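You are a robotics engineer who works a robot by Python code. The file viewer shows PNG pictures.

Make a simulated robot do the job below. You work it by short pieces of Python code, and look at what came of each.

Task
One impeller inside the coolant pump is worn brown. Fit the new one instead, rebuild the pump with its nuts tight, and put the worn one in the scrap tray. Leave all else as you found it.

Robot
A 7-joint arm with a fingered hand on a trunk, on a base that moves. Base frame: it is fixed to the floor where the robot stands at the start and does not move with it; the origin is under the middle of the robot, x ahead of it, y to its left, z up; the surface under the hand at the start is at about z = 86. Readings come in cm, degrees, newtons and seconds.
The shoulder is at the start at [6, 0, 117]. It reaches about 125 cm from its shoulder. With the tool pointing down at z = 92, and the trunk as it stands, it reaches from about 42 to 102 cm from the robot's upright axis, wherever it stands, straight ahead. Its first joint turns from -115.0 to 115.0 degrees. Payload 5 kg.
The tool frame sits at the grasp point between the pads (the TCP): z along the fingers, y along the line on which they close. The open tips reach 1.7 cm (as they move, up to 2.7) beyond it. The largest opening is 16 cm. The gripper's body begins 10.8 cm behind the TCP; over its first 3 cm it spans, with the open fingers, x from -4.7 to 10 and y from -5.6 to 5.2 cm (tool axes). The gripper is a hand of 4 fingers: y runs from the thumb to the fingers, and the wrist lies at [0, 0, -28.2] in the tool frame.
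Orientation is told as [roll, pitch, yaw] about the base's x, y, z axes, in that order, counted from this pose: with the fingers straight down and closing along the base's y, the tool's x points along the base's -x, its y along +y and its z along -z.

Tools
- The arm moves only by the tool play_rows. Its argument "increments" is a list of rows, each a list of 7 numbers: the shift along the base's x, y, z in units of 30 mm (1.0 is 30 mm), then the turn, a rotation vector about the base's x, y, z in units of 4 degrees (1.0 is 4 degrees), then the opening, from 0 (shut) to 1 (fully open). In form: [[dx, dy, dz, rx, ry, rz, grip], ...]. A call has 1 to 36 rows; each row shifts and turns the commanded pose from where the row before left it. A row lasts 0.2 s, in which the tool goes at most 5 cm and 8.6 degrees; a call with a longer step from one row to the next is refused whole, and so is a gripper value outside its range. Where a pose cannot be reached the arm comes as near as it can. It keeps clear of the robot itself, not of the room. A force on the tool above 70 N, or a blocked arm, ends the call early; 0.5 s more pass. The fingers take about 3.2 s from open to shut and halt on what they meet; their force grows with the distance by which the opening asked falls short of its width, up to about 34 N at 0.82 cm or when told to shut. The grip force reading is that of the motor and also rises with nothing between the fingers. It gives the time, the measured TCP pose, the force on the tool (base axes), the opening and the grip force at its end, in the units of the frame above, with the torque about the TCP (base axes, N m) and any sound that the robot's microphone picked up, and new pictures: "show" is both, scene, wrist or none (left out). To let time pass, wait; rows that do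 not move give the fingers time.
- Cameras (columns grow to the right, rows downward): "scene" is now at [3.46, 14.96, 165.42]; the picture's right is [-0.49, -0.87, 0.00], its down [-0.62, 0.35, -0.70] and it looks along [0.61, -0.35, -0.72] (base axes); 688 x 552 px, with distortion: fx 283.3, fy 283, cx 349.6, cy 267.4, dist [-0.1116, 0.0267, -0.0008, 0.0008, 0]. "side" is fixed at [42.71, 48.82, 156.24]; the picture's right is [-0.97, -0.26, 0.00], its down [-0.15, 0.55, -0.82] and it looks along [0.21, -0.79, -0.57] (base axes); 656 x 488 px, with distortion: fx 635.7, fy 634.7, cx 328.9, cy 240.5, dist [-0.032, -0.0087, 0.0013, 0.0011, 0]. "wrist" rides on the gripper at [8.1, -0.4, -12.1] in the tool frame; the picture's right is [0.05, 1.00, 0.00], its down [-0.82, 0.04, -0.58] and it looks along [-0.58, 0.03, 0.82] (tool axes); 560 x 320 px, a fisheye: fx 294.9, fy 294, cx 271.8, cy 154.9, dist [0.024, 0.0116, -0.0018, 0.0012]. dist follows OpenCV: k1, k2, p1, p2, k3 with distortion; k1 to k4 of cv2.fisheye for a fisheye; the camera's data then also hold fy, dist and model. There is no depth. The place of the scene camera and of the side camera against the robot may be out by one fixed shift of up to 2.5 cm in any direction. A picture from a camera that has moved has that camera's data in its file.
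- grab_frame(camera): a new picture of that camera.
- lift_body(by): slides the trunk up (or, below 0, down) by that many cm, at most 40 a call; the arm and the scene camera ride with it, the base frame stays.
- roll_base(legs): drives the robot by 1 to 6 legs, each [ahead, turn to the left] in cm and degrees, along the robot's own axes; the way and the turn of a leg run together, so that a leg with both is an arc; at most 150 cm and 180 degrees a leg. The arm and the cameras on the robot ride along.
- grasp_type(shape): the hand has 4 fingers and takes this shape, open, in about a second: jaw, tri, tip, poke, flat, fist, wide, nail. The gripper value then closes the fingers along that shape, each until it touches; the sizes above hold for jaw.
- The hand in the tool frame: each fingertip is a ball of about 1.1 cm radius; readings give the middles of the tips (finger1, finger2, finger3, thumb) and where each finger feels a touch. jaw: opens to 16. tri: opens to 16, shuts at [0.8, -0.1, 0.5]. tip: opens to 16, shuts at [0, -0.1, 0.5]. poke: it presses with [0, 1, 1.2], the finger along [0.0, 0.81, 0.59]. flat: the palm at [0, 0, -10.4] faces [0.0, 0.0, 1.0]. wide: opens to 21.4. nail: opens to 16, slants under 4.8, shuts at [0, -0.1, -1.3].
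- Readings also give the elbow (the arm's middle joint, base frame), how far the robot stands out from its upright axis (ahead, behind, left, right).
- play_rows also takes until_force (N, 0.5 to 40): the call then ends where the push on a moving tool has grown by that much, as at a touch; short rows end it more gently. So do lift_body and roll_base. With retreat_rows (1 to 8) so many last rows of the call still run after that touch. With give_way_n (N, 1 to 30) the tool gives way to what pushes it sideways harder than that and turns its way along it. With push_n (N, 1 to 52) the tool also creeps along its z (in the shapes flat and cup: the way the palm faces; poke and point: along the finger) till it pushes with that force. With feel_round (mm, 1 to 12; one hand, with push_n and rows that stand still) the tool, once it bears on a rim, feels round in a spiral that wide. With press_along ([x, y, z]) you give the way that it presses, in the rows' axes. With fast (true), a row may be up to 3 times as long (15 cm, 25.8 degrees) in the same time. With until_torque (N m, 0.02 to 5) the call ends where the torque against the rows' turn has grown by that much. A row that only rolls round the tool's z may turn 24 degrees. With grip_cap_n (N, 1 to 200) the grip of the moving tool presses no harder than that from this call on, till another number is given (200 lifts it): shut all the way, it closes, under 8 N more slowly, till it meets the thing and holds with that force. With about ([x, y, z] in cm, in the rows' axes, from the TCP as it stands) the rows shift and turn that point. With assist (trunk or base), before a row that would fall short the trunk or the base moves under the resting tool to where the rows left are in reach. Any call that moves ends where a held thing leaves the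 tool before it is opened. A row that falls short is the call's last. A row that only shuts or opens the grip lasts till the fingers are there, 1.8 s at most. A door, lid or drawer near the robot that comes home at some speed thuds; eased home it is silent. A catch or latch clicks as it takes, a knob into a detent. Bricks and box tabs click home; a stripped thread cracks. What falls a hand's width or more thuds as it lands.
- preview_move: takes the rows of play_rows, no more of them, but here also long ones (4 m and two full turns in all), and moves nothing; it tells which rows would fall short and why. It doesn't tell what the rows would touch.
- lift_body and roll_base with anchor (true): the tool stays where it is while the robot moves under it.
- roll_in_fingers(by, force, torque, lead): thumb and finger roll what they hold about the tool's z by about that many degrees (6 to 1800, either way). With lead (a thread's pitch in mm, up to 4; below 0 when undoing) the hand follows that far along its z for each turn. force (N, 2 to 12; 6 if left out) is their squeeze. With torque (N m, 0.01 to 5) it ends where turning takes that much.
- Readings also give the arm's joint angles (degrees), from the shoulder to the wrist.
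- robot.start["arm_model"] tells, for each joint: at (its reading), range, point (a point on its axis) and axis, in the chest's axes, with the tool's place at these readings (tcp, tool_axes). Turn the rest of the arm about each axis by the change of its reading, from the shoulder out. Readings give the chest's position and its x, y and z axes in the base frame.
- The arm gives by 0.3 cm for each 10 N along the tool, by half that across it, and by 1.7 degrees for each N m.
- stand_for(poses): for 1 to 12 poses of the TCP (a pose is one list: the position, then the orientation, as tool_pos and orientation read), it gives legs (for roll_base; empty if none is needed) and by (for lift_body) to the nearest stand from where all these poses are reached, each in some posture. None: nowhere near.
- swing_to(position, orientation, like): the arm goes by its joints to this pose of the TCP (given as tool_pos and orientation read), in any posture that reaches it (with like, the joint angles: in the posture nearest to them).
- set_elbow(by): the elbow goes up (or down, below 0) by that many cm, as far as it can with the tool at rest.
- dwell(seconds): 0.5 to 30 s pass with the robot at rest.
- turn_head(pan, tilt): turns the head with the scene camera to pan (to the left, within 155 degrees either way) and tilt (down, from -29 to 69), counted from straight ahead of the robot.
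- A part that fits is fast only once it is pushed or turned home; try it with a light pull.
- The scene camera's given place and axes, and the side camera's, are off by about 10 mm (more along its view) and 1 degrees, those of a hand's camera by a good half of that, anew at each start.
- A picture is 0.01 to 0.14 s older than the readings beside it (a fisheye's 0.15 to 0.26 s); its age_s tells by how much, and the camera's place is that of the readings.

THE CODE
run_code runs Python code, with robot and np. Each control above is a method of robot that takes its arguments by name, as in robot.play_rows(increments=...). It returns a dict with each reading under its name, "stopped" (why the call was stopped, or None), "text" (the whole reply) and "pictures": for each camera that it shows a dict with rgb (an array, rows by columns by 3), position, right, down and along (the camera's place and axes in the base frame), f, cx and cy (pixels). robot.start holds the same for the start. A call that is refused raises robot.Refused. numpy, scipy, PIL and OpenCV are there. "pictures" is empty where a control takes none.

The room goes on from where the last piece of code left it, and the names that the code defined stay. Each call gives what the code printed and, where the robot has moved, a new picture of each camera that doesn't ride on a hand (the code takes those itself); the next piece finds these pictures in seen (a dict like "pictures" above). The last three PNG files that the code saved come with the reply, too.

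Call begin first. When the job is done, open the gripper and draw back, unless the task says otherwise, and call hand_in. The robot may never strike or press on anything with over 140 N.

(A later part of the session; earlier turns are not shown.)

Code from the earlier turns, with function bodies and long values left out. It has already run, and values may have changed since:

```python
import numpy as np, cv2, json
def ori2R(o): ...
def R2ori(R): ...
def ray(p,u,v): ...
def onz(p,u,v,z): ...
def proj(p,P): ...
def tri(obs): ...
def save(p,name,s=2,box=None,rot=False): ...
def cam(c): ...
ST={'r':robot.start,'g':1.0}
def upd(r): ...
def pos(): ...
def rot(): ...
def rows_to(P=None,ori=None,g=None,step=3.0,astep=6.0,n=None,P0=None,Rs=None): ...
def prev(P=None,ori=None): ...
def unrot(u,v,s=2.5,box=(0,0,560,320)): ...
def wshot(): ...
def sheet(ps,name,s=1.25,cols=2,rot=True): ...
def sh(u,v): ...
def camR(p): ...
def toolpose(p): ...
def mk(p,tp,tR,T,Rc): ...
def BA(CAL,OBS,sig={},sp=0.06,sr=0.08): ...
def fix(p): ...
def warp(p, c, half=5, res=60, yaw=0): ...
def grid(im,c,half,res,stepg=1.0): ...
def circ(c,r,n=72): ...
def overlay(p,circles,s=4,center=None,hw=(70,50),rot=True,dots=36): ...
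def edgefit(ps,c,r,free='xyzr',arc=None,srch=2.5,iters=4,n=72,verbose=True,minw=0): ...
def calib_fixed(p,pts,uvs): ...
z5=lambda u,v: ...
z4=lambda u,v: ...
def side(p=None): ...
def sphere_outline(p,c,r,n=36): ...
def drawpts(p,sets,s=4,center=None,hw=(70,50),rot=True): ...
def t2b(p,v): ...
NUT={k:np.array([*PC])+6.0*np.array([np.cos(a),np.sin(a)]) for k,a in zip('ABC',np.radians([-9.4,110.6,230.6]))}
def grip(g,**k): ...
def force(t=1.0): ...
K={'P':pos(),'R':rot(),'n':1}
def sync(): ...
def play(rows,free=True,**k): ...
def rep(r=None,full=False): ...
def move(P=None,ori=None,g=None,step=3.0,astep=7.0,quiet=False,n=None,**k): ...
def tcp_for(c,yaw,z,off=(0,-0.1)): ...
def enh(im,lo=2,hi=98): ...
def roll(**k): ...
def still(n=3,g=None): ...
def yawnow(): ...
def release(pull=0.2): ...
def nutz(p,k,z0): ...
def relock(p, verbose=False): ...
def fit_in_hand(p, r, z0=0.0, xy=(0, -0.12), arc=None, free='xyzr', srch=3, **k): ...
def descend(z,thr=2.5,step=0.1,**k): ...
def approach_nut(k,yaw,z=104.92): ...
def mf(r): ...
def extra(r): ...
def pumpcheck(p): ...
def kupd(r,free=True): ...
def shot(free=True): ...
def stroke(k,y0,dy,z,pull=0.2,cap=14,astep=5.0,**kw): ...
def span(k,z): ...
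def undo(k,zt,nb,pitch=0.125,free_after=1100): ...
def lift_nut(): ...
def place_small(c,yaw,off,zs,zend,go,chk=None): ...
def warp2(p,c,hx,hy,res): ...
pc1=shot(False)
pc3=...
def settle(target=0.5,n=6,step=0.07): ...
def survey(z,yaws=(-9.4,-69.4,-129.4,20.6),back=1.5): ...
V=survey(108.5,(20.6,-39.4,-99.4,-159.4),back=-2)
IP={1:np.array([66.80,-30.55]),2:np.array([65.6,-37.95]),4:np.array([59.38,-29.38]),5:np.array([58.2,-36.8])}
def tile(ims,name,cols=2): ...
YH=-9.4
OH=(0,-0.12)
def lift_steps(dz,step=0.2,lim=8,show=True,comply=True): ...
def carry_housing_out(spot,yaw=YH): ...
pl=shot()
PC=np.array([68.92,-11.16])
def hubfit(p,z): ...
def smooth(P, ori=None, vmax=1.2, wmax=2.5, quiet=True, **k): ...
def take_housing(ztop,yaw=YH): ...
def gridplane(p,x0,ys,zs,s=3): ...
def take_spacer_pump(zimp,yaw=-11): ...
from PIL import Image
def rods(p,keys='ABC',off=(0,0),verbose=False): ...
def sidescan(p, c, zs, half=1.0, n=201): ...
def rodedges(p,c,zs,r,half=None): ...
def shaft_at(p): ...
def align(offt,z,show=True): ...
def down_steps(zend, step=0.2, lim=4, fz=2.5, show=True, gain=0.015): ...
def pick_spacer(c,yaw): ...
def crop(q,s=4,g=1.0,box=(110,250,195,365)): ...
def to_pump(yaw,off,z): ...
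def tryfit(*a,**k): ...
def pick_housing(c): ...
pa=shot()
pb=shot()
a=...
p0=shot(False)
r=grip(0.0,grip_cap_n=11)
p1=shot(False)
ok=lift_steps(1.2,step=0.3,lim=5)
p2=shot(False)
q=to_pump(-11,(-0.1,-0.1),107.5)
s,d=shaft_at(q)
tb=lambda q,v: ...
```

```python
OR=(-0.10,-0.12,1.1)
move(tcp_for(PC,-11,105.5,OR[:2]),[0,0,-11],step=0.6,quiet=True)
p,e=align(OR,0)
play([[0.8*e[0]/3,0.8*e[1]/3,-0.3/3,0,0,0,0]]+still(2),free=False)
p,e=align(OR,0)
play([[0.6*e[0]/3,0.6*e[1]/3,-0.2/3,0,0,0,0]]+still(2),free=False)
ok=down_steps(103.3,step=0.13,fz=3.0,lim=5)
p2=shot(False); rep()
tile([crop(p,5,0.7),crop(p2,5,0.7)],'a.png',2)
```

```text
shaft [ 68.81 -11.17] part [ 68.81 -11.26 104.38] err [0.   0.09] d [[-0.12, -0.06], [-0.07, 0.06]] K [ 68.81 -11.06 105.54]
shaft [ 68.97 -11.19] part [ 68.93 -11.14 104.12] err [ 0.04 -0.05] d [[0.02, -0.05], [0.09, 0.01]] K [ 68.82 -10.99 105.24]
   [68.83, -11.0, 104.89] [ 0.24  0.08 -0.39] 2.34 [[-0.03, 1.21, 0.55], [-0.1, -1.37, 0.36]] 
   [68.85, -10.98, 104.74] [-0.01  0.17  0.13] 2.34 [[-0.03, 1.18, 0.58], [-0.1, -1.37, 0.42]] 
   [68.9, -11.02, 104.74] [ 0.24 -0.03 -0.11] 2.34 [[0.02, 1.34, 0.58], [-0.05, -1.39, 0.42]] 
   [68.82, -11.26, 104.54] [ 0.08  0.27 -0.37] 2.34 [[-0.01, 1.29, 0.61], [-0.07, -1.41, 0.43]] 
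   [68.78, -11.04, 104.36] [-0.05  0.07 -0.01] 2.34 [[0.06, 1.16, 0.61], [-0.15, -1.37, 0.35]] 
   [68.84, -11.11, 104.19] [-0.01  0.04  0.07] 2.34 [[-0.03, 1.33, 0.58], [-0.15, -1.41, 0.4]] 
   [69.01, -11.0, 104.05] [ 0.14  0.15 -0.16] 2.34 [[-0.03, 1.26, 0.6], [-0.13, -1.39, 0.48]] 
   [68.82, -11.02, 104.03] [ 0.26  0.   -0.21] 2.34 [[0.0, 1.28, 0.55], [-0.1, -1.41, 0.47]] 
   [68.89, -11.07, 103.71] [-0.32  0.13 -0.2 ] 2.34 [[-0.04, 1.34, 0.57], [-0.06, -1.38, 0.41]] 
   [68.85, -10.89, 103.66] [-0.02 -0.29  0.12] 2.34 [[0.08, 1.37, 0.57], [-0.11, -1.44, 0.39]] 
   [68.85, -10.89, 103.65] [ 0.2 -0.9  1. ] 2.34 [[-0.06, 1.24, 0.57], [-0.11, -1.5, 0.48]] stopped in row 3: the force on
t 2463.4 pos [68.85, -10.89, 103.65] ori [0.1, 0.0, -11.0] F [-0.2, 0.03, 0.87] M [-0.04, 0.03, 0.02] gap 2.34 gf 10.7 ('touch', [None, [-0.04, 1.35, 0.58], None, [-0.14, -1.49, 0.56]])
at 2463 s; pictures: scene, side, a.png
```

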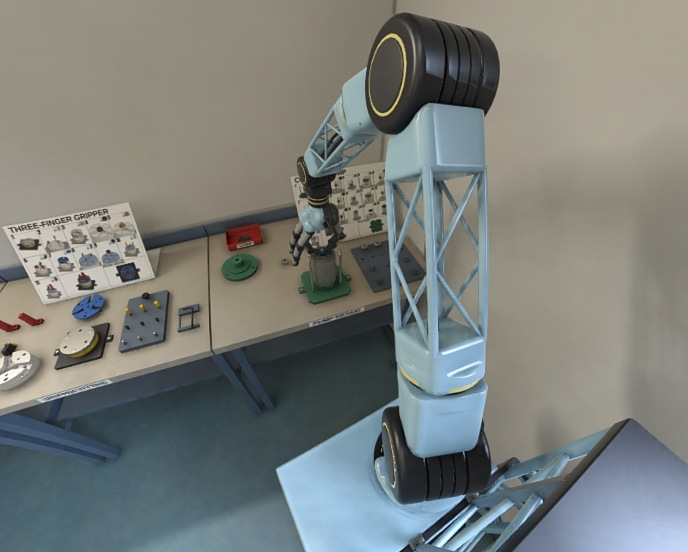

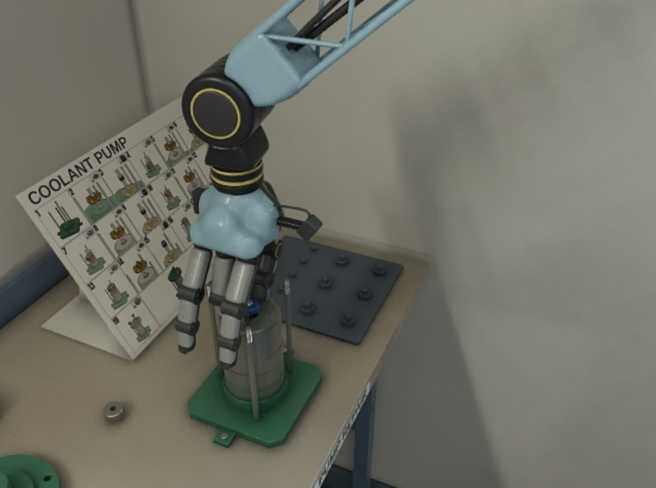

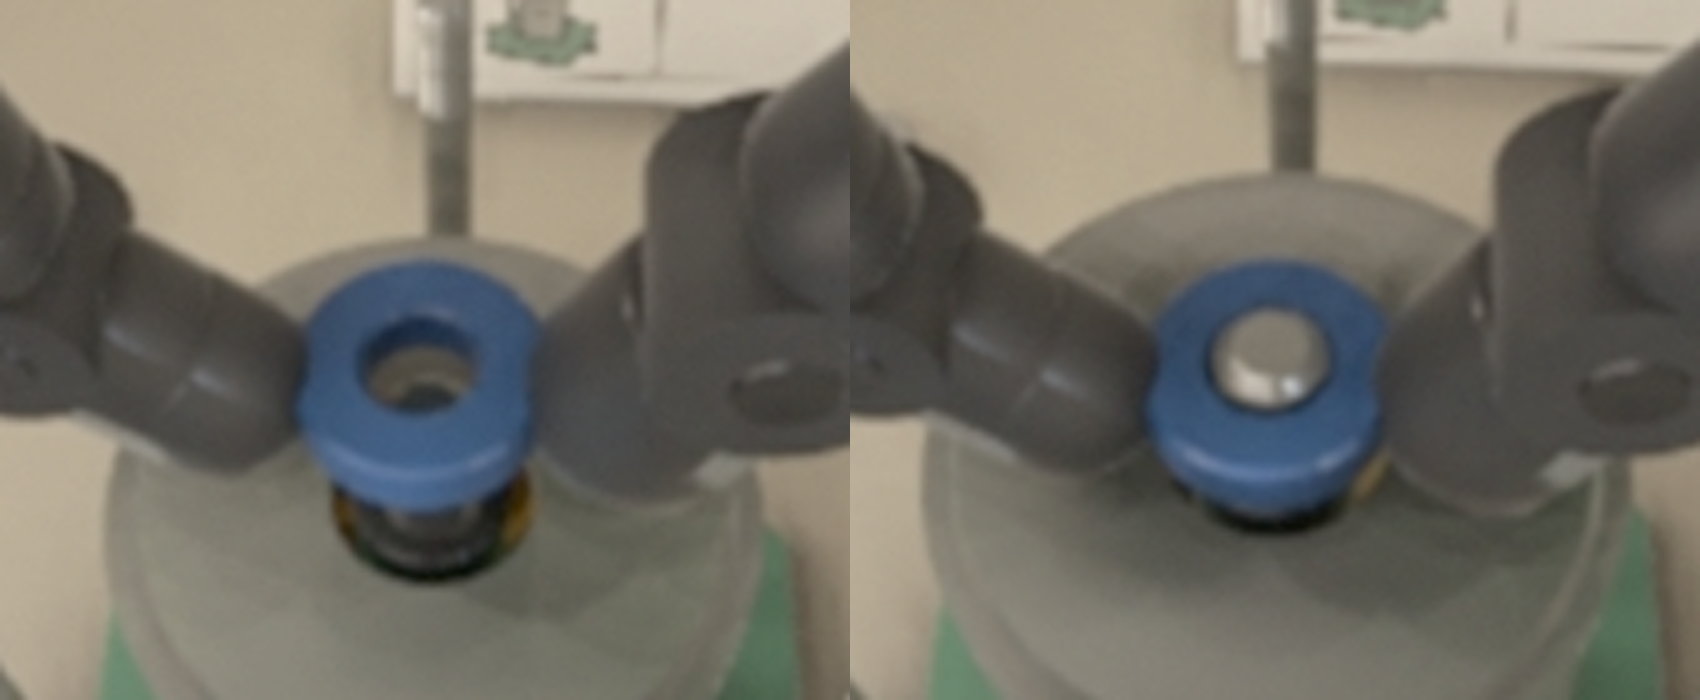

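```python
play([[0,0,0.1/3,0,0,0,0]]+still(2),free=False)
r=grip(3.6/16); rep(r)
p1=shot(False)
sync(); r=move([K['P'][0],K['P'][1],107],None,step=0.8,until_force=4,quiet=True)
p2=shot(); s=shaft_at(p2)[0]; print(s)
for q in (p1,p2):
    s=shaft_at(q)[0]; print(s.round(2),edgefit([q],[*s,102.5],1.37,free='z',arc=[(110,250)],srch=4,verbose=False).round(2),edgefit([q],[*s,101.8],1.37,free='z',arc=[(-60,60)],srch=4,verbose=False).round(2))
move([59,-9,108],[0,-25,-9.4],quiet=True); pl2=shot()
tile([crop(p1,5,0.7),crop(p2,5,0.7),overlay(pl,[],7,[*PC,101],(60,55)),overlay(pl2,[],7,[*PC,101],(60,55))],'a.png',2)
```

```text
t 2466.1 pos [68.99, -11.18, 103.75] ori [0.2, 0.0, -11.0] F [-0.07, 0.25, 0.38] M [-0.01, 0.05, 0.02] gap 3.75 gf 0.0  
[ 68.90862929 -11.13126142]
[ 68.89 -11.16] [ 68.89 -11.16 102.46   1.37] [ 68.89 -11.16 102.43   1.37]
[ 68.91 -11.13] [ 68.91 -11.13 102.5    1.37] [ 68.91 -11.13 102.39   1.37]
at 2472 s; pictures: scene, side, a.png
```

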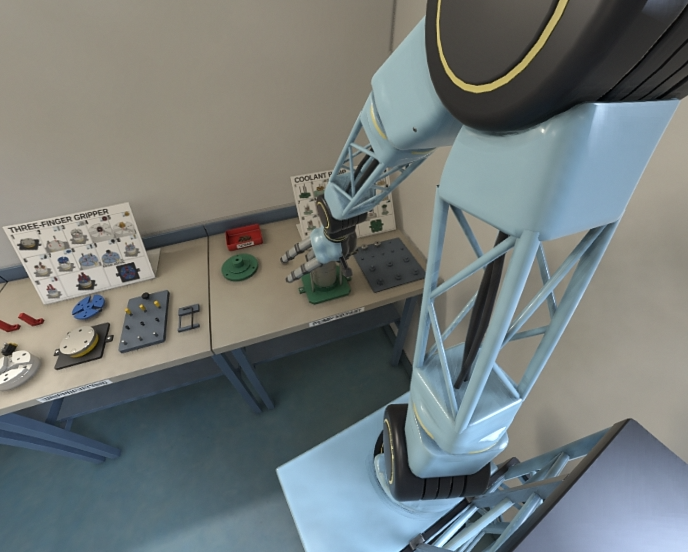

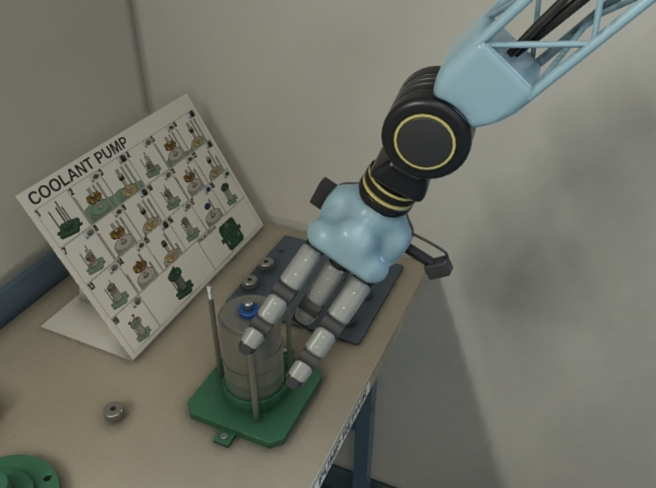

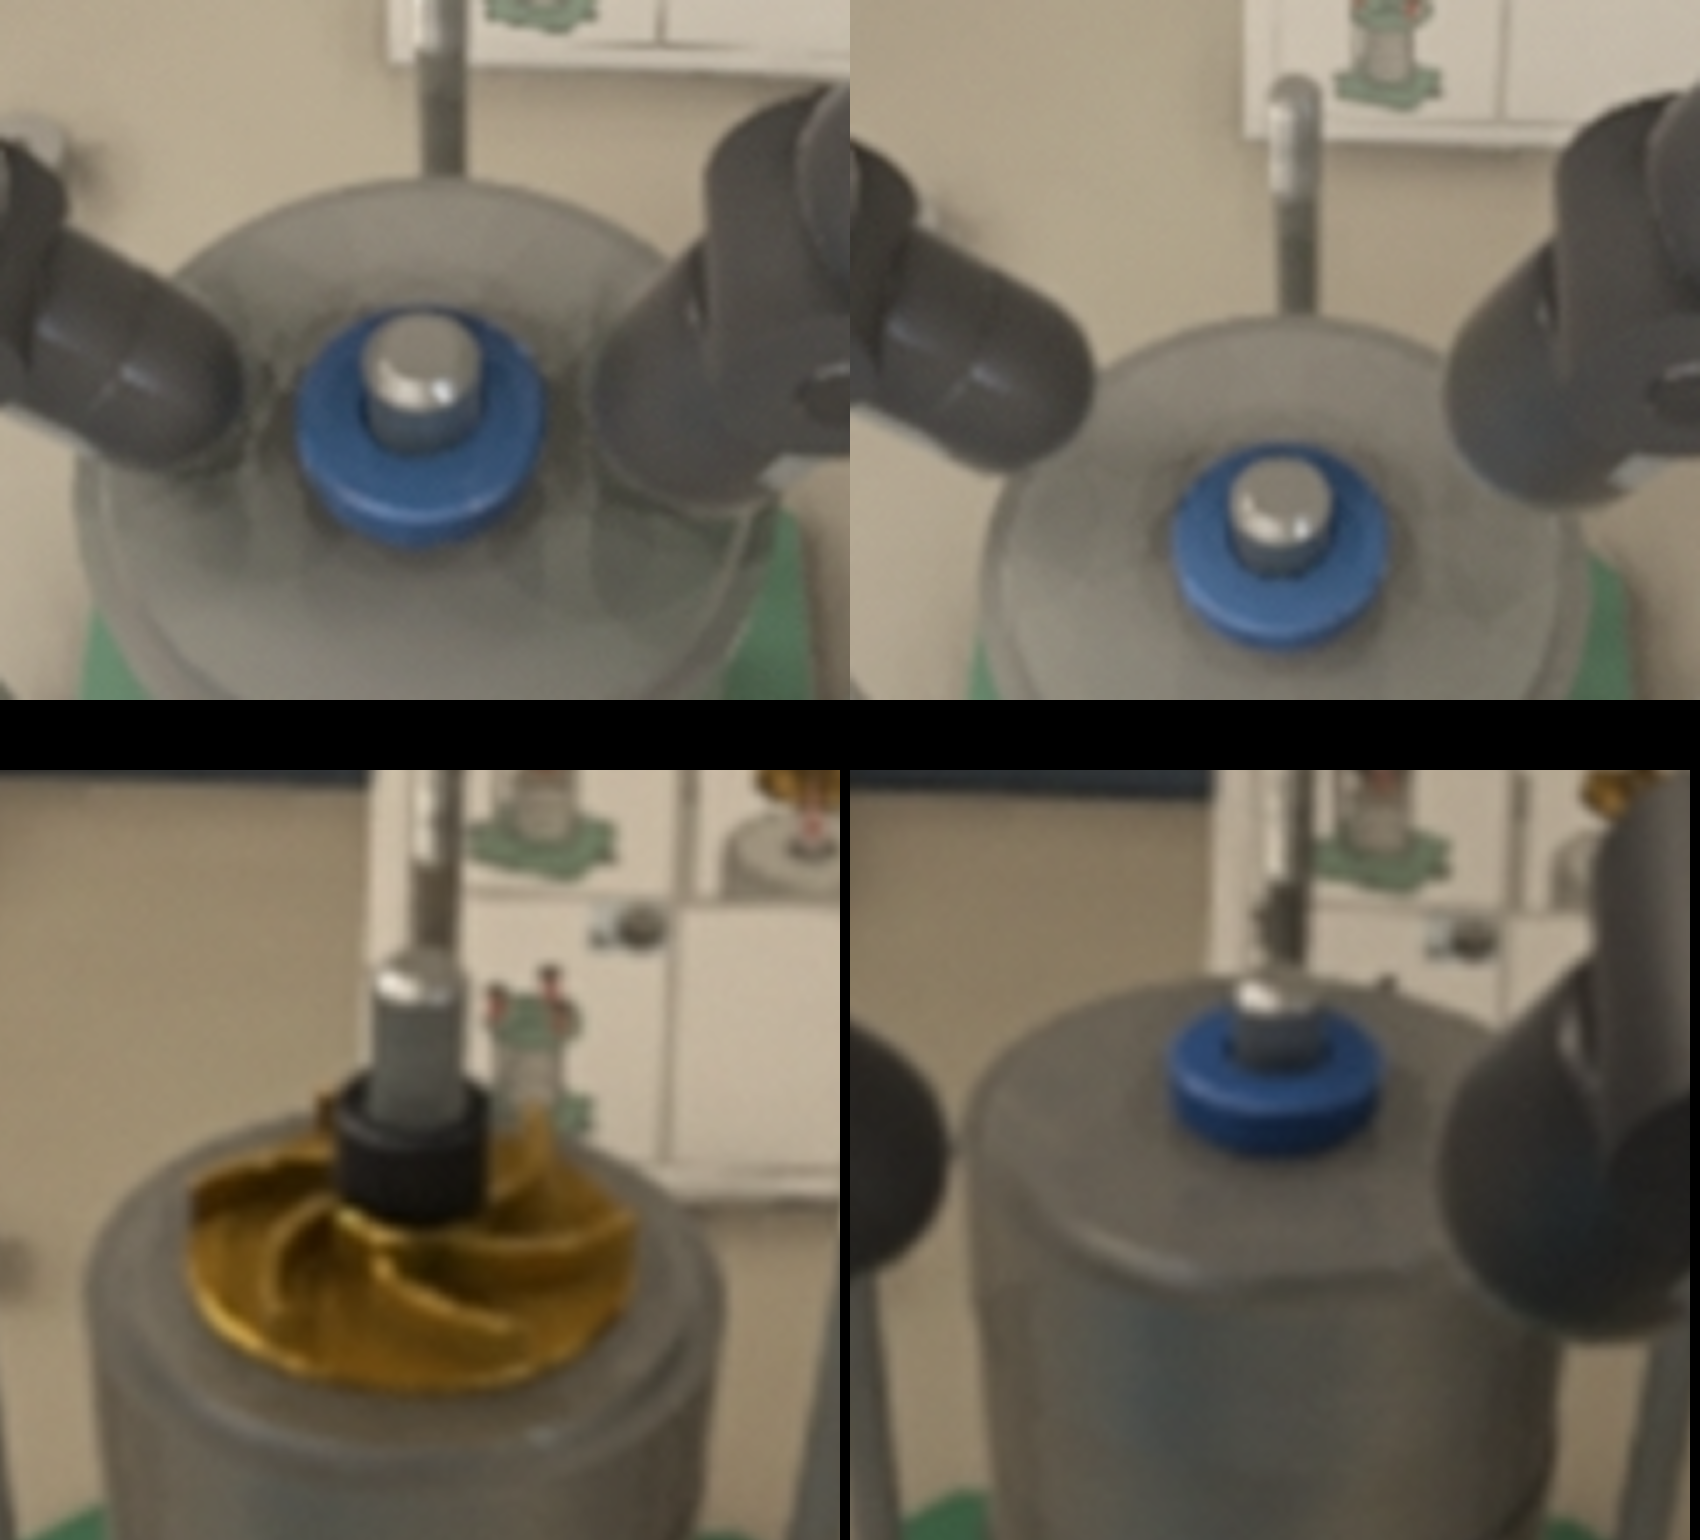

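```python
print([edgefit([q],[*PC,102.5],1.37,free='z',arc=[(110,250)],srch=4,verbose=False).round(2) for q in V])
move([62,-9,112],[0,-10,-9.4],quiet=True); grip(5.4/16)
smooth([80,5,112],[0,0,-9.4],vmax=2)
cc=np.array([93.07,14.74])
smooth(tcp_for(cc,YH,97,OH),[0,0,YH],vmax=1.5); pa=shot()
move(tcp_for(cc,YH,94,OH),[0,0,YH],step=1,quiet=True); pb=shot()
for p in (pa,pb):
    a=edgefit([p],[*cc,87.9],4.279,free='xyz'); b=edgefit([p],[*cc,90.6],0.68,free='xy')
HOLE={k:cc+(NUT[k]-PC) for k in 'ABC'}
tile([overlay(p,[([*a[:3]],4.279),([*b[:3]],0.68)]+[([*HOLE[k],87.4],0.47) for k in 'ABC'],3,[*cc,88],(160,130)) for p in (pa,pb)]+[overlay(q,[],3,t2b(q,[0,0,2]),(160,130)) for q in (pc1,pc3)],'a.png',2)
```

```text
[array([ 68.92, -11.16, 102.44,   1.37]), array([ 68.92, -11.16, 102.54,   1.37]), array([ 68.92, -11.16, 102.65,   1.37]), array([ 68.92, -11.16, 102.45,   1.37])]
circle [93.15  14.802 87.851  4.279] med 0.09 n 71
circle [93.118 14.788 90.6    0.68 ] med 0.1 n 72
circle [93.126 14.876 87.788  4.279] med 0.12 n 69
circle [93.077 14.874 90.6    0.68 ] med 0.2 n 72
at 2487 s; pictures: scene, side, a.png
```

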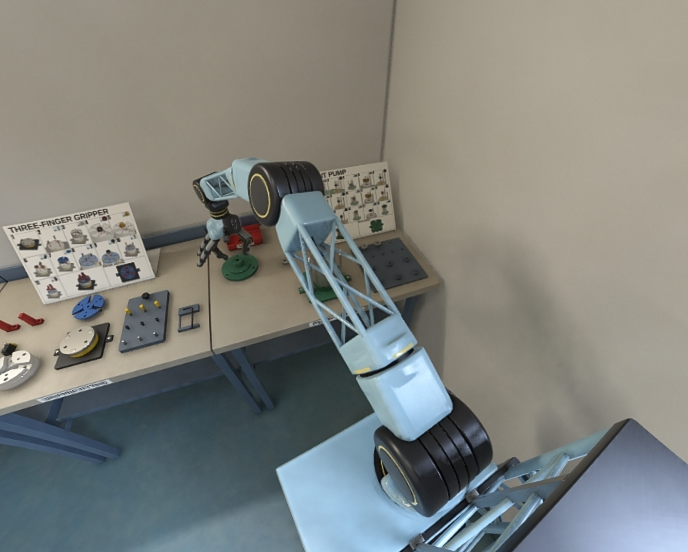

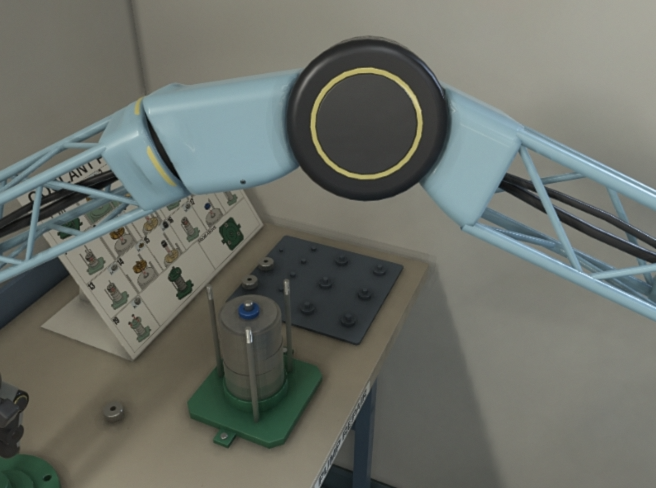

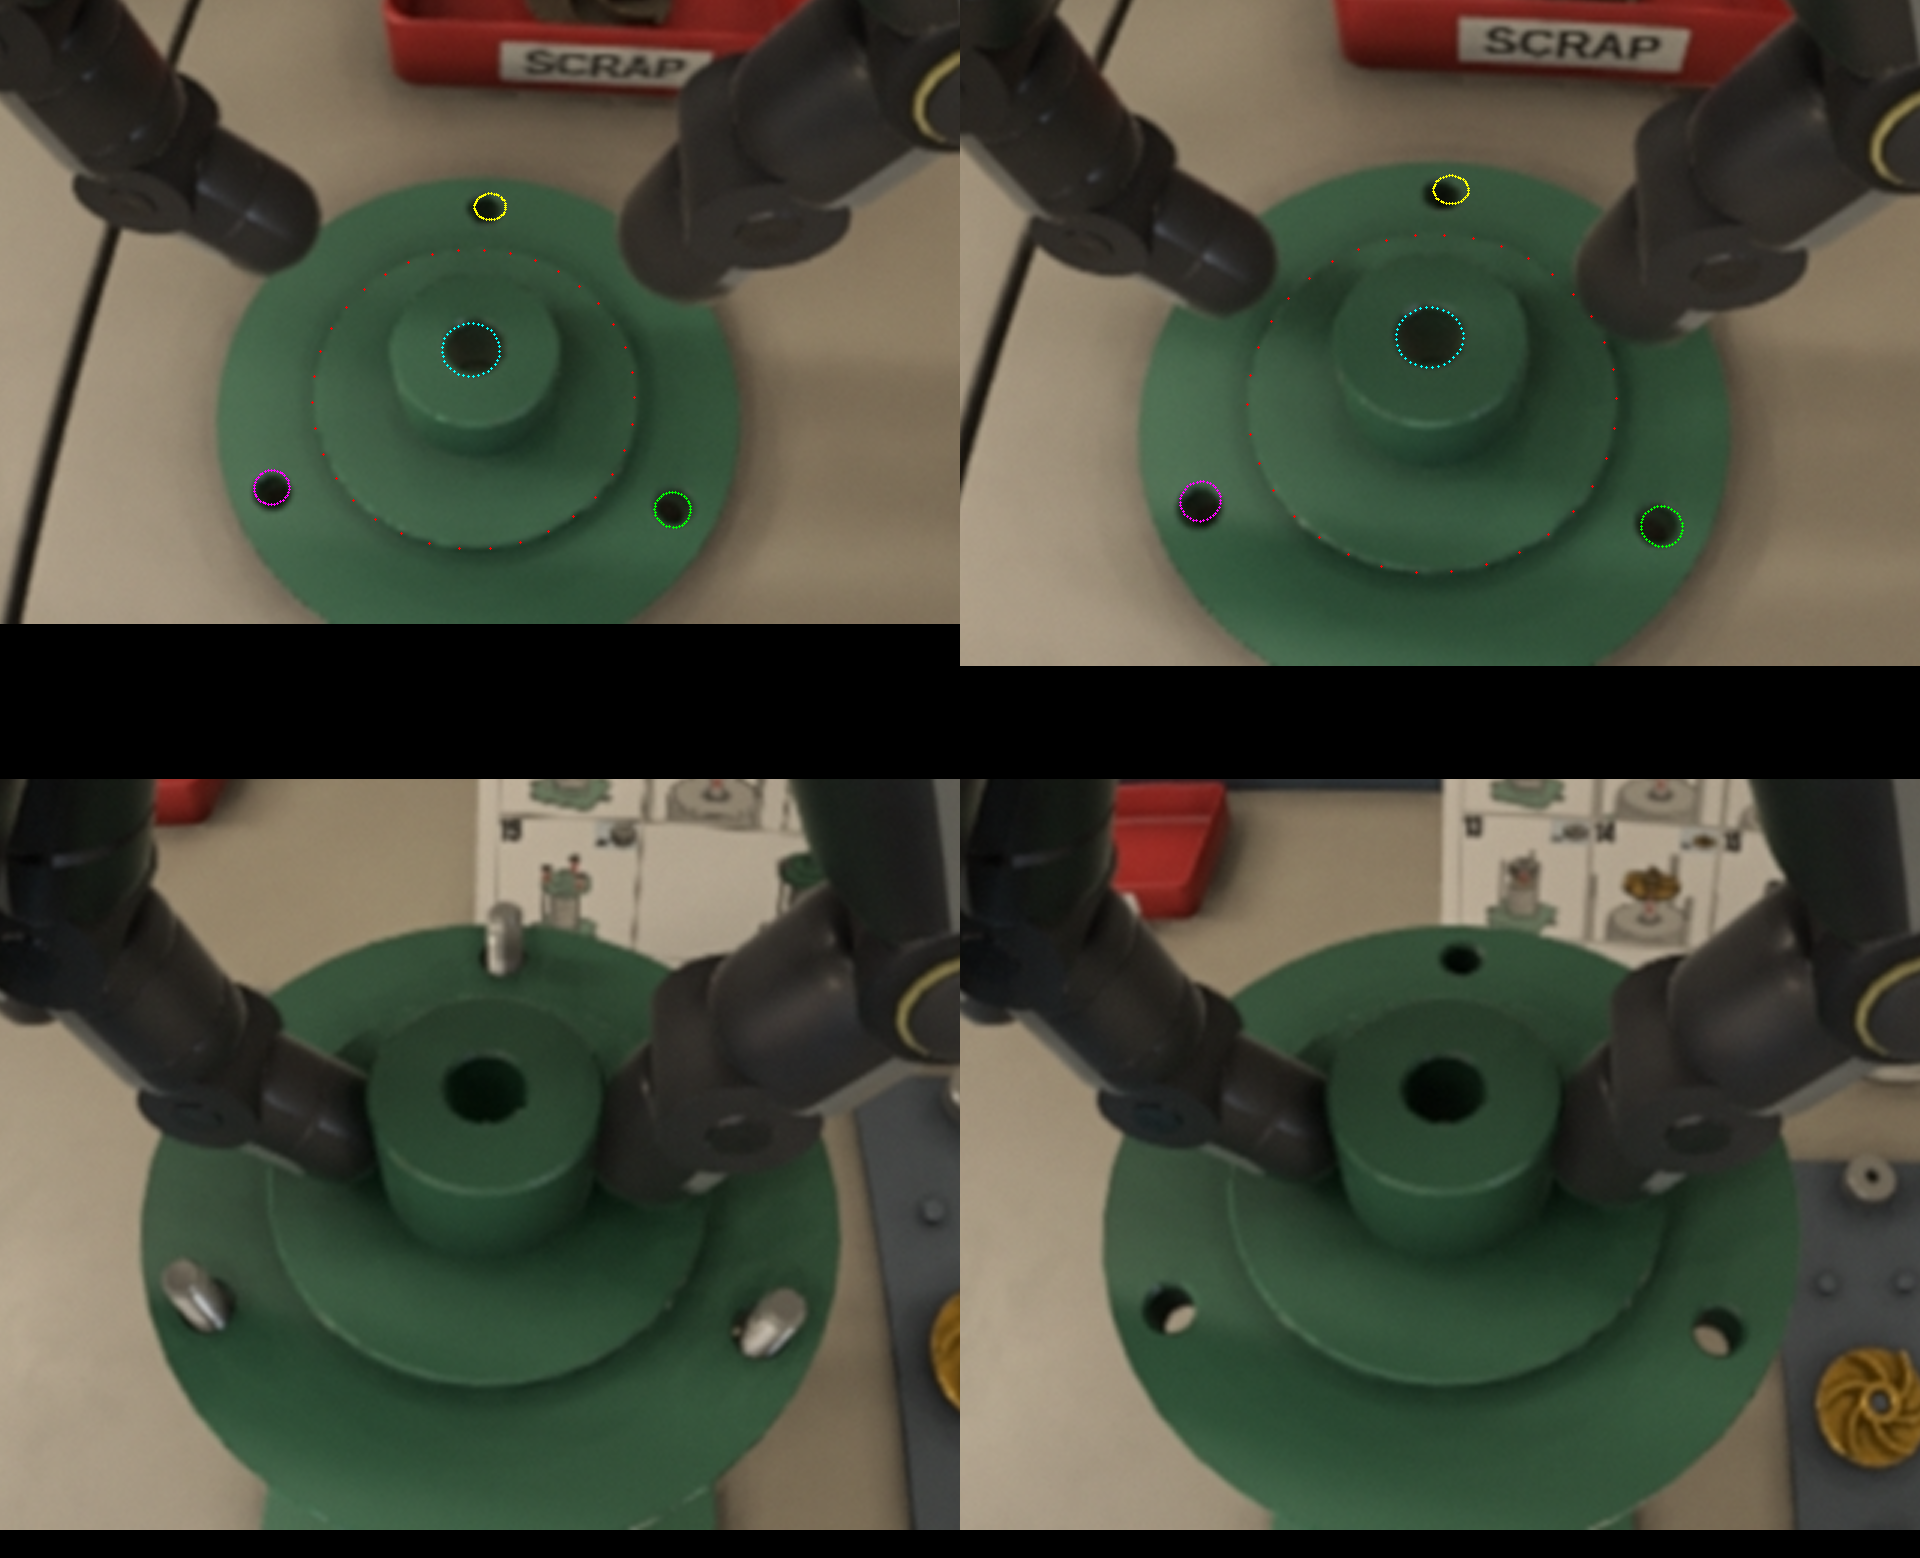

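```python
cc=np.array([93.11,14.84])
r=move(tcp_for(cc,YH,90.7,(0,-0.15)),[0,0,YH],step=0.6,quiet=True,until_force=4); assert not extra(r)
r=move(tcp_for(cc,YH,90.05,(0,-0.15)),[0,0,YH],step=0.2,until_force=3)
r=grip(0.0,grip_cap_n=25); rep(r); print(r['fingertips'])
p1=shot(False)
r=move(K['P']+[0,0,1.0],None,step=0.2,quiet=True,free=False); print(force())
r=move(K['P']+[0,0,7.0],None,step=0.8,quiet=True,free=False); p2=shot(False); rep()
def holes_in_hand(p,z=2.85,c=(0,-0.15),a0=0):
    out={}
    for k,ang in zip('ABC',(180,60,-60)):
        xy=(c[0]+6.0*np.cos(np.radians(ang+a0)),c[1]+6.0*np.sin(np.radians(ang+a0)))
        arc=[(-90,90)]
        x=fit_in_hand(p,0.47,z,xy,free='xy',srch=4,arc=None); x=fit_in_hand(p,0.47,z,x[:2],free='xy',srch=2,arc=arc)
        out[k]=x[:2]
    H=np.array([out[k] for k in 'ABC']); cen=H.mean(0)
    ang=np.mean([(np.degrees(np.arctan2(*(H[i]-cen)[::-1]))-a+180)%360-180 for i,a in enumerate((180,60,-60))])
    return H,cen,ang,np.linalg.norm(H-cen,axis=1)
for q in (pc3,p1,p2):
    print(tryfit(q,0.68,-0.6,free='xyz'),tryfit(q,4.279,2.2,free='xyz'),tryfit(q,7.15,2.8,free='xyz',arc=[(100,260)]))
    H,cen,ang,rr=holes_in_hand(q); print('   ',H.round(2).tolist(),cen.round(2),round(ang,2),rr.round(2))
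tile([overlay(q,[(tb(q,[*h,2.85]),0.47) for h in holes_in_hand(q)[0]],3,t2b(q,[0,0,2]),(160,130)) for q in (pc3,p2)],'a.png',2)
```

```text
t 2489.7 pos [93.06, 15.0, 90.13] ori [-0.2, 0.0, -9.3] F [0.6, -0.8, -0.2] M [-0.01, 0.0, 0.01] gap 5.29 gf 0.1  
t 2492.3 pos [93.05, 14.98, 90.04] ori [-0.1, 0.0, -9.3] F [-1.31, -1.05, -0.09] M [0.05, 0.0, -0.03] gap 3.41 gf 25.1 ('touch', [None, [-0.1, 1.92, 0.63], None, [-0.18, -2.11, 0.45]]) 
[[2.93, 9.37, 0.49], [0.02, 2.63, 0.65], [-3.0, 9.79, 0.4], [-0.03, -3.14, 0.39]]
[-0.2  -0.16 -6.12]
t 2498.9 pos [93.18, 15.0, 97.99] ori [-0.1, 0.0, -9.3] F [-0.22, -0.21, -6.25] M [0.01, 0.01, -0.01] gap 3.39 gf 24.8 ('touch', [None, [-0.14, 1.86, 0.6], None, [-0.2, -2.04, 0.37]]) 
[-0.14 -0.16 -0.46  0.68] [-0.09 -0.16  2.24  4.28] [-0.06 -0.24  2.78  7.15]
    [[-6.13, -0.09], [3.02, 4.93], [2.82, -5.44]] [-0.1 -0.2] -1.06 [6.03 6.   6.  ]
[-0.07 -0.17 -0.55  0.68] [-0.12 -0.16  2.29  4.28] [-0.19 -0.16  2.92  7.15]
    [[-6.1, -0.0], [3.06, 4.93], [2.8, -5.4]] [-0.08 -0.15] -1.44 [6.02 5.98 5.98]
[-0.15 -0.15 -0.41  0.68] [-0.12 -0.16  2.3   4.28] [-0.13 -0.27  2.84  7.15]
    [[-6.09, 0.03], [3.08, 4.87], [2.93, -5.06]] [-0.03 -0.05] -0.84 [6.07 5.82 5.81]
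at 2499 s; pictures: scene, side, a.png
```

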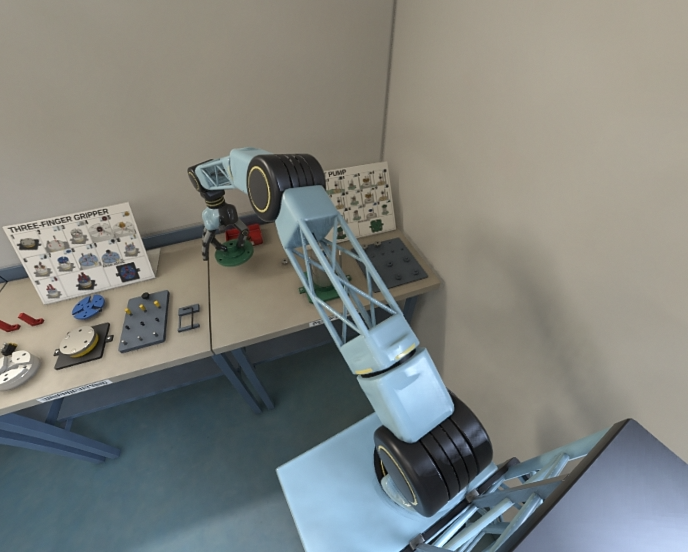

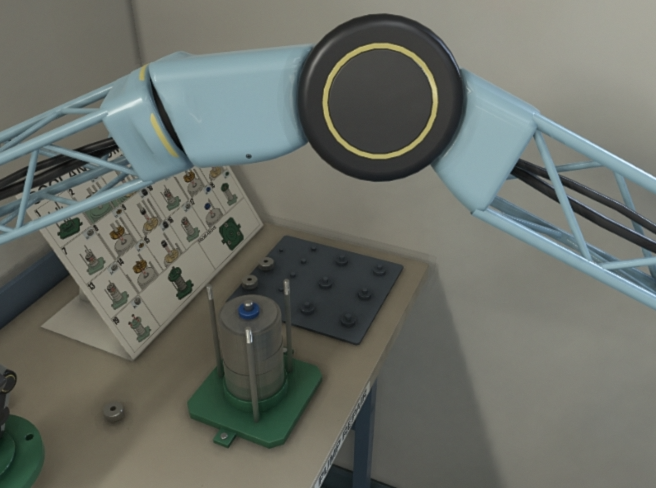

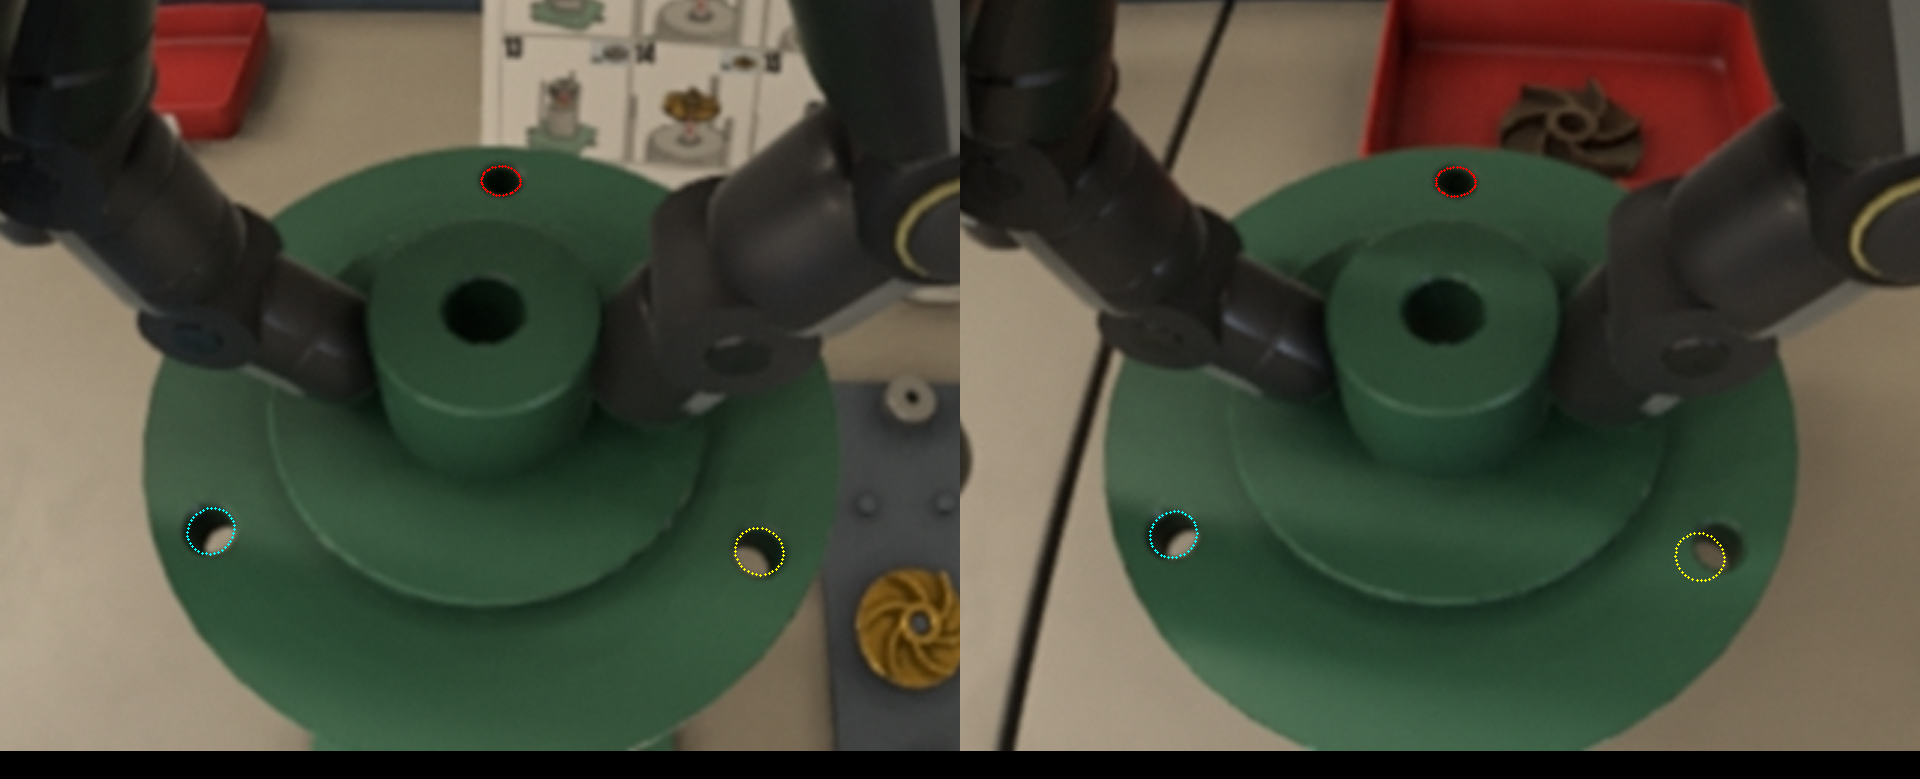

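```python
OC=(-0.09,-0.16); YC=-10.8
move([K['P'][0],K['P'][1],106],None,step=1.0,quiet=True,free=False)
smooth([78,6,113],[0,0,YC],vmax=1.2,free=False)
smooth(tcp_for(PC,YC,113,OC),[0,0,YC],vmax=1.2,free=False)
move(tcp_for(PC,YC,110,OC),[0,0,YC],step=0.6,free=False)
P=[];O=[]
for z in (109.6,109.3,109.1,108.95):
    r=move(tcp_for(PC,YC,z,OC),[0,0,YC],step=0.3,free=False,until_force=4,quiet=True); q=shot(False); P.append(q['tp2']-K['P']); O.append(r['orientation']); print(q['tp2'].round(2),K['P'].round(2),r['orientation'],r['wrist_force'])
print(np.mean(P,0).round(2),np.mean(O,0).round(2))
H,cen,ang,rr=holes_in_hand(q); print(H.round(2).tolist(),cen.round(2),round(ang,2),rr.round(2))
HT={'A':(-6.09,0.02),'B':(3.07,4.92),'C':(2.8,-5.4)}
def holeview(q,s=12):
    ims=[]
    for k in 'ABC':
        ims.append(overlay(q,[(tb(q,[*HT[k],2.85]),0.47),(tb(q,[*HT[k],4.05]),0.47),([*NUT[k],104.5],0.35)],s,tb(q,[*HT[k],3.3]),(24,24)))
    return ims
sd=side()
tile(holeview(q)+[crop(q,2,1,(20,320,130,430)),np.array(Image.fromarray(sd['rgb'][240:390,180:330]).resize((600,600),Image.BICUBIC))],'a.png',3)
```

```text
t 2512.4 pos [68.81, -11.0, 110.08] ori [0.1, 0.0, -11.0] F [-0.3, -1.2, -5.7] M [0.02, -0.01, 0.01] gap 3.38 gf 25.1 ('touch', [None, [-0.16, 1.86, 0.68], None, [-0.23, -2.17, 0.38]]) 
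[ 68.77 -11.01 109.57] [ 68.86 -10.99 109.6 ] [0.1, 0.0, -11.0] [0.4, 0.1, -5.7]
[ 68.77 -11.   109.35] [ 68.86 -10.99 109.3 ] [0.1, 0.0, -11.0] [0.3, 0.7, -5.1]
[ 68.77 -11.04 109.14] [ 68.86 -10.99 109.1 ] [0.1, 0.0, -11.0] [0.7, -0.3, -6.5]
[ 68.87 -10.96 108.95] [ 68.86 -10.99 108.95] [0.1, 0.0, -11.0] [-0.2, 0.6, -6.6]
[-0.07 -0.02  0.01] [  0.1   0.  -11. ]
[[-6.1, 0.05], [3.09, 4.96], [3.15, -5.02]] [ 0.05 -0.  ] -0.1 [6.15 5.83 5.9 ]
at 2519 s; pictures: scene, side, a.png
```

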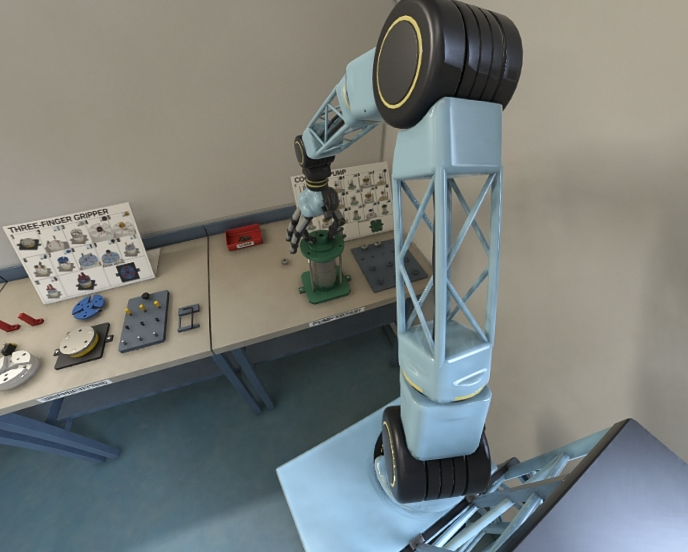

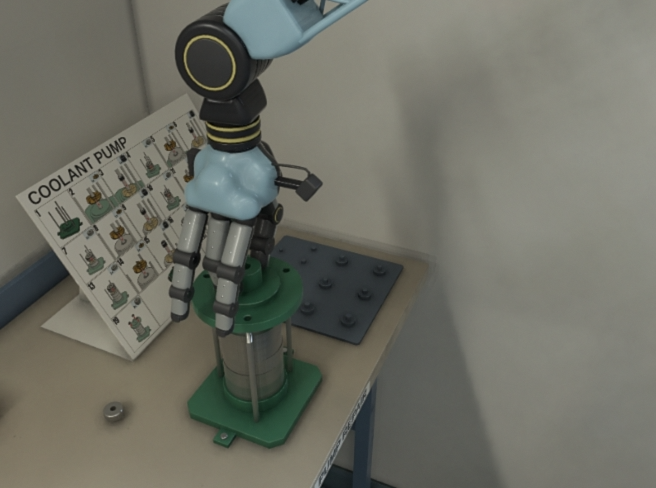

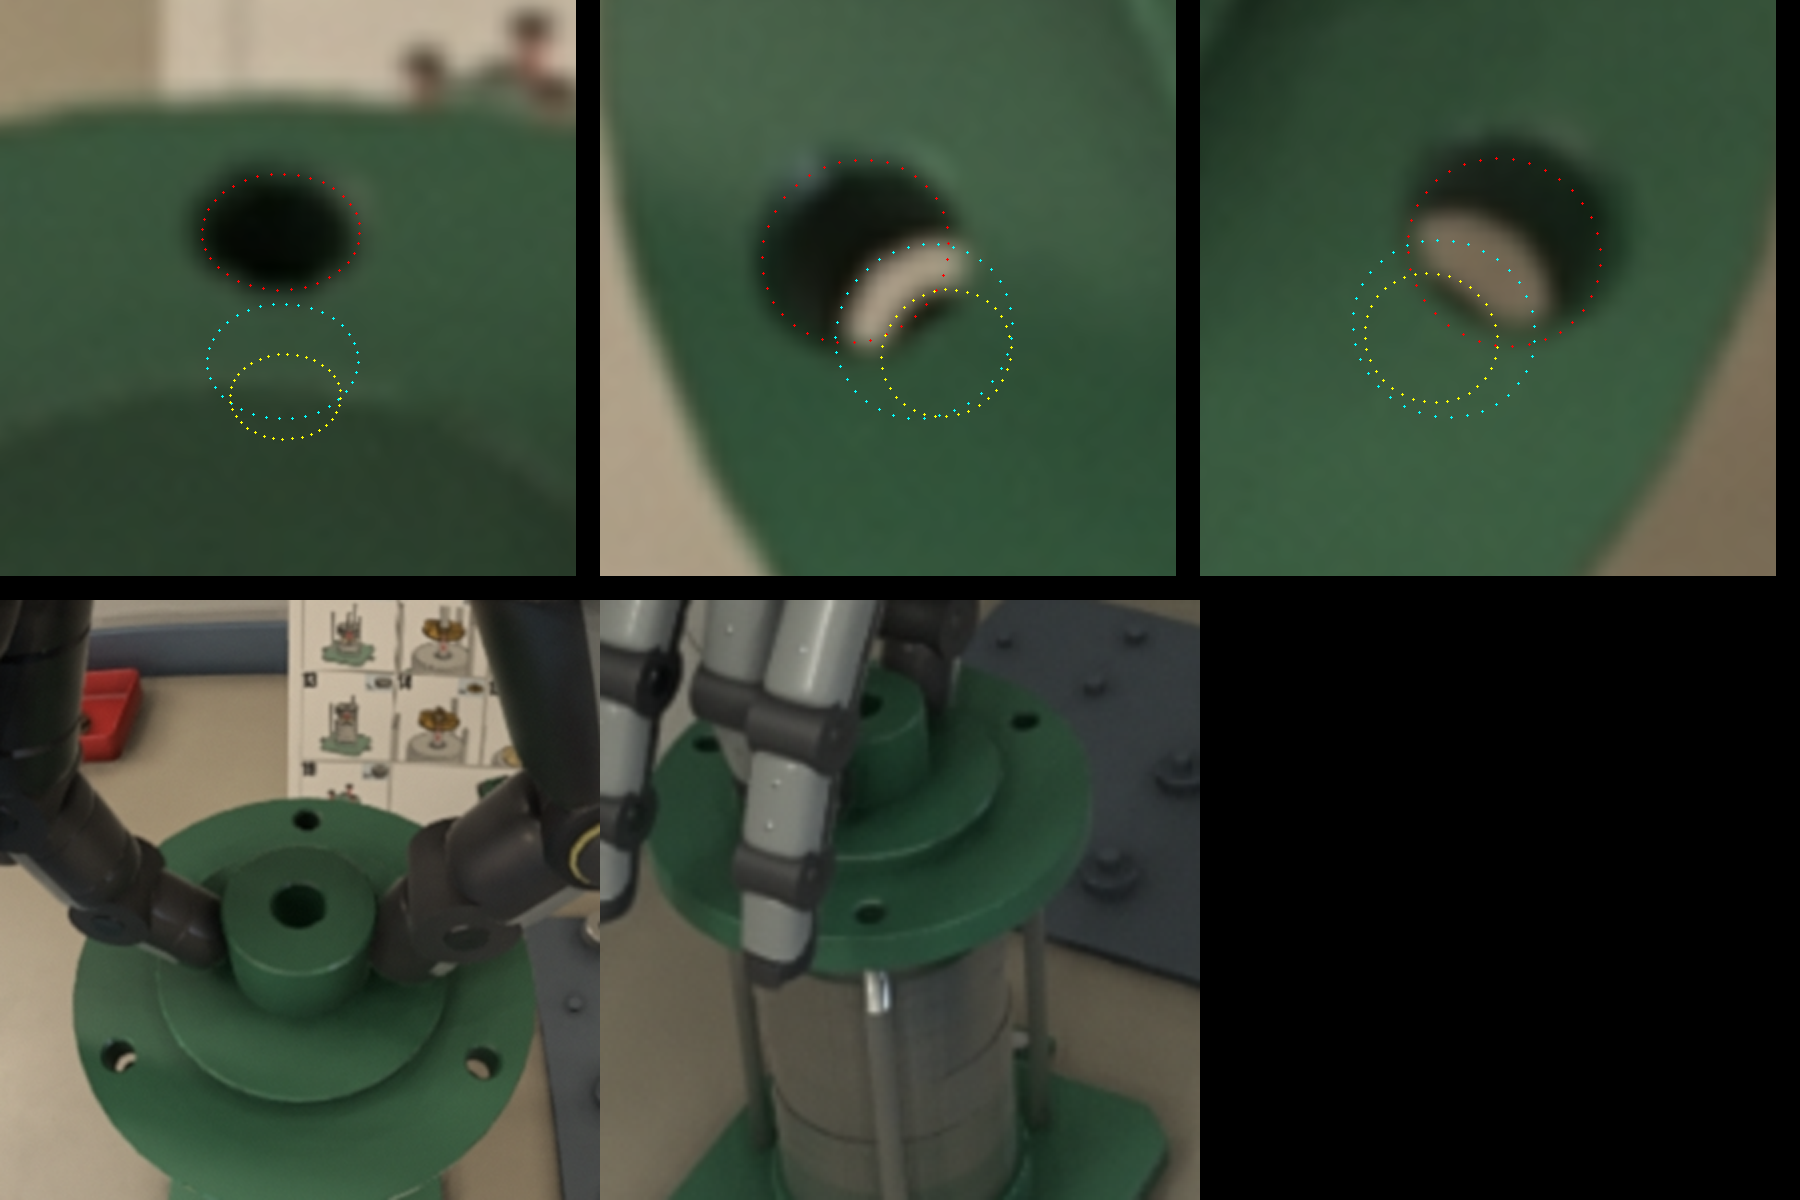

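```python
ims=[]
r=move(K['P']+[0.04,0,-0.25],[0,0,-11.0],step=0.1,free=False,until_force=4); q=shot(False); ims+=holeview(q)
r=move(K['P']+[0,0,-0.2],None,step=0.07,free=False,until_force=4); print(force(0.6)); q2=shot(False); ims+=holeview(q2)
tile(ims,'a.png',3)
```

```text
t 2519.8 pos [68.9, -10.92, 108.8] ori [0.1, 0.0, -11.0] F [-0.4, -0.3, -6.2] M [0.02, 0.02, 0.0] gap 3.38 gf 24.7 ('touch', [None, [-0.12, 1.96, 0.61], None, [-0.18, -2.06, 0.42]]) 
t 2521.6 pos [68.84, -11.06, 108.51] ori [0.1, 0.0, -11.0] F [-0.4, 0.2, -7.4] M [-0.02, 0.03, -0.01] gap 3.38 gf 24.4 ('touch', [None, [-0.04, 1.89, 0.53], None, [-0.19, -2.11, 0.41]]) 
[ 0.   -0.32 -5.75]
at 2523 s; pictures: scene, side, a.png
```

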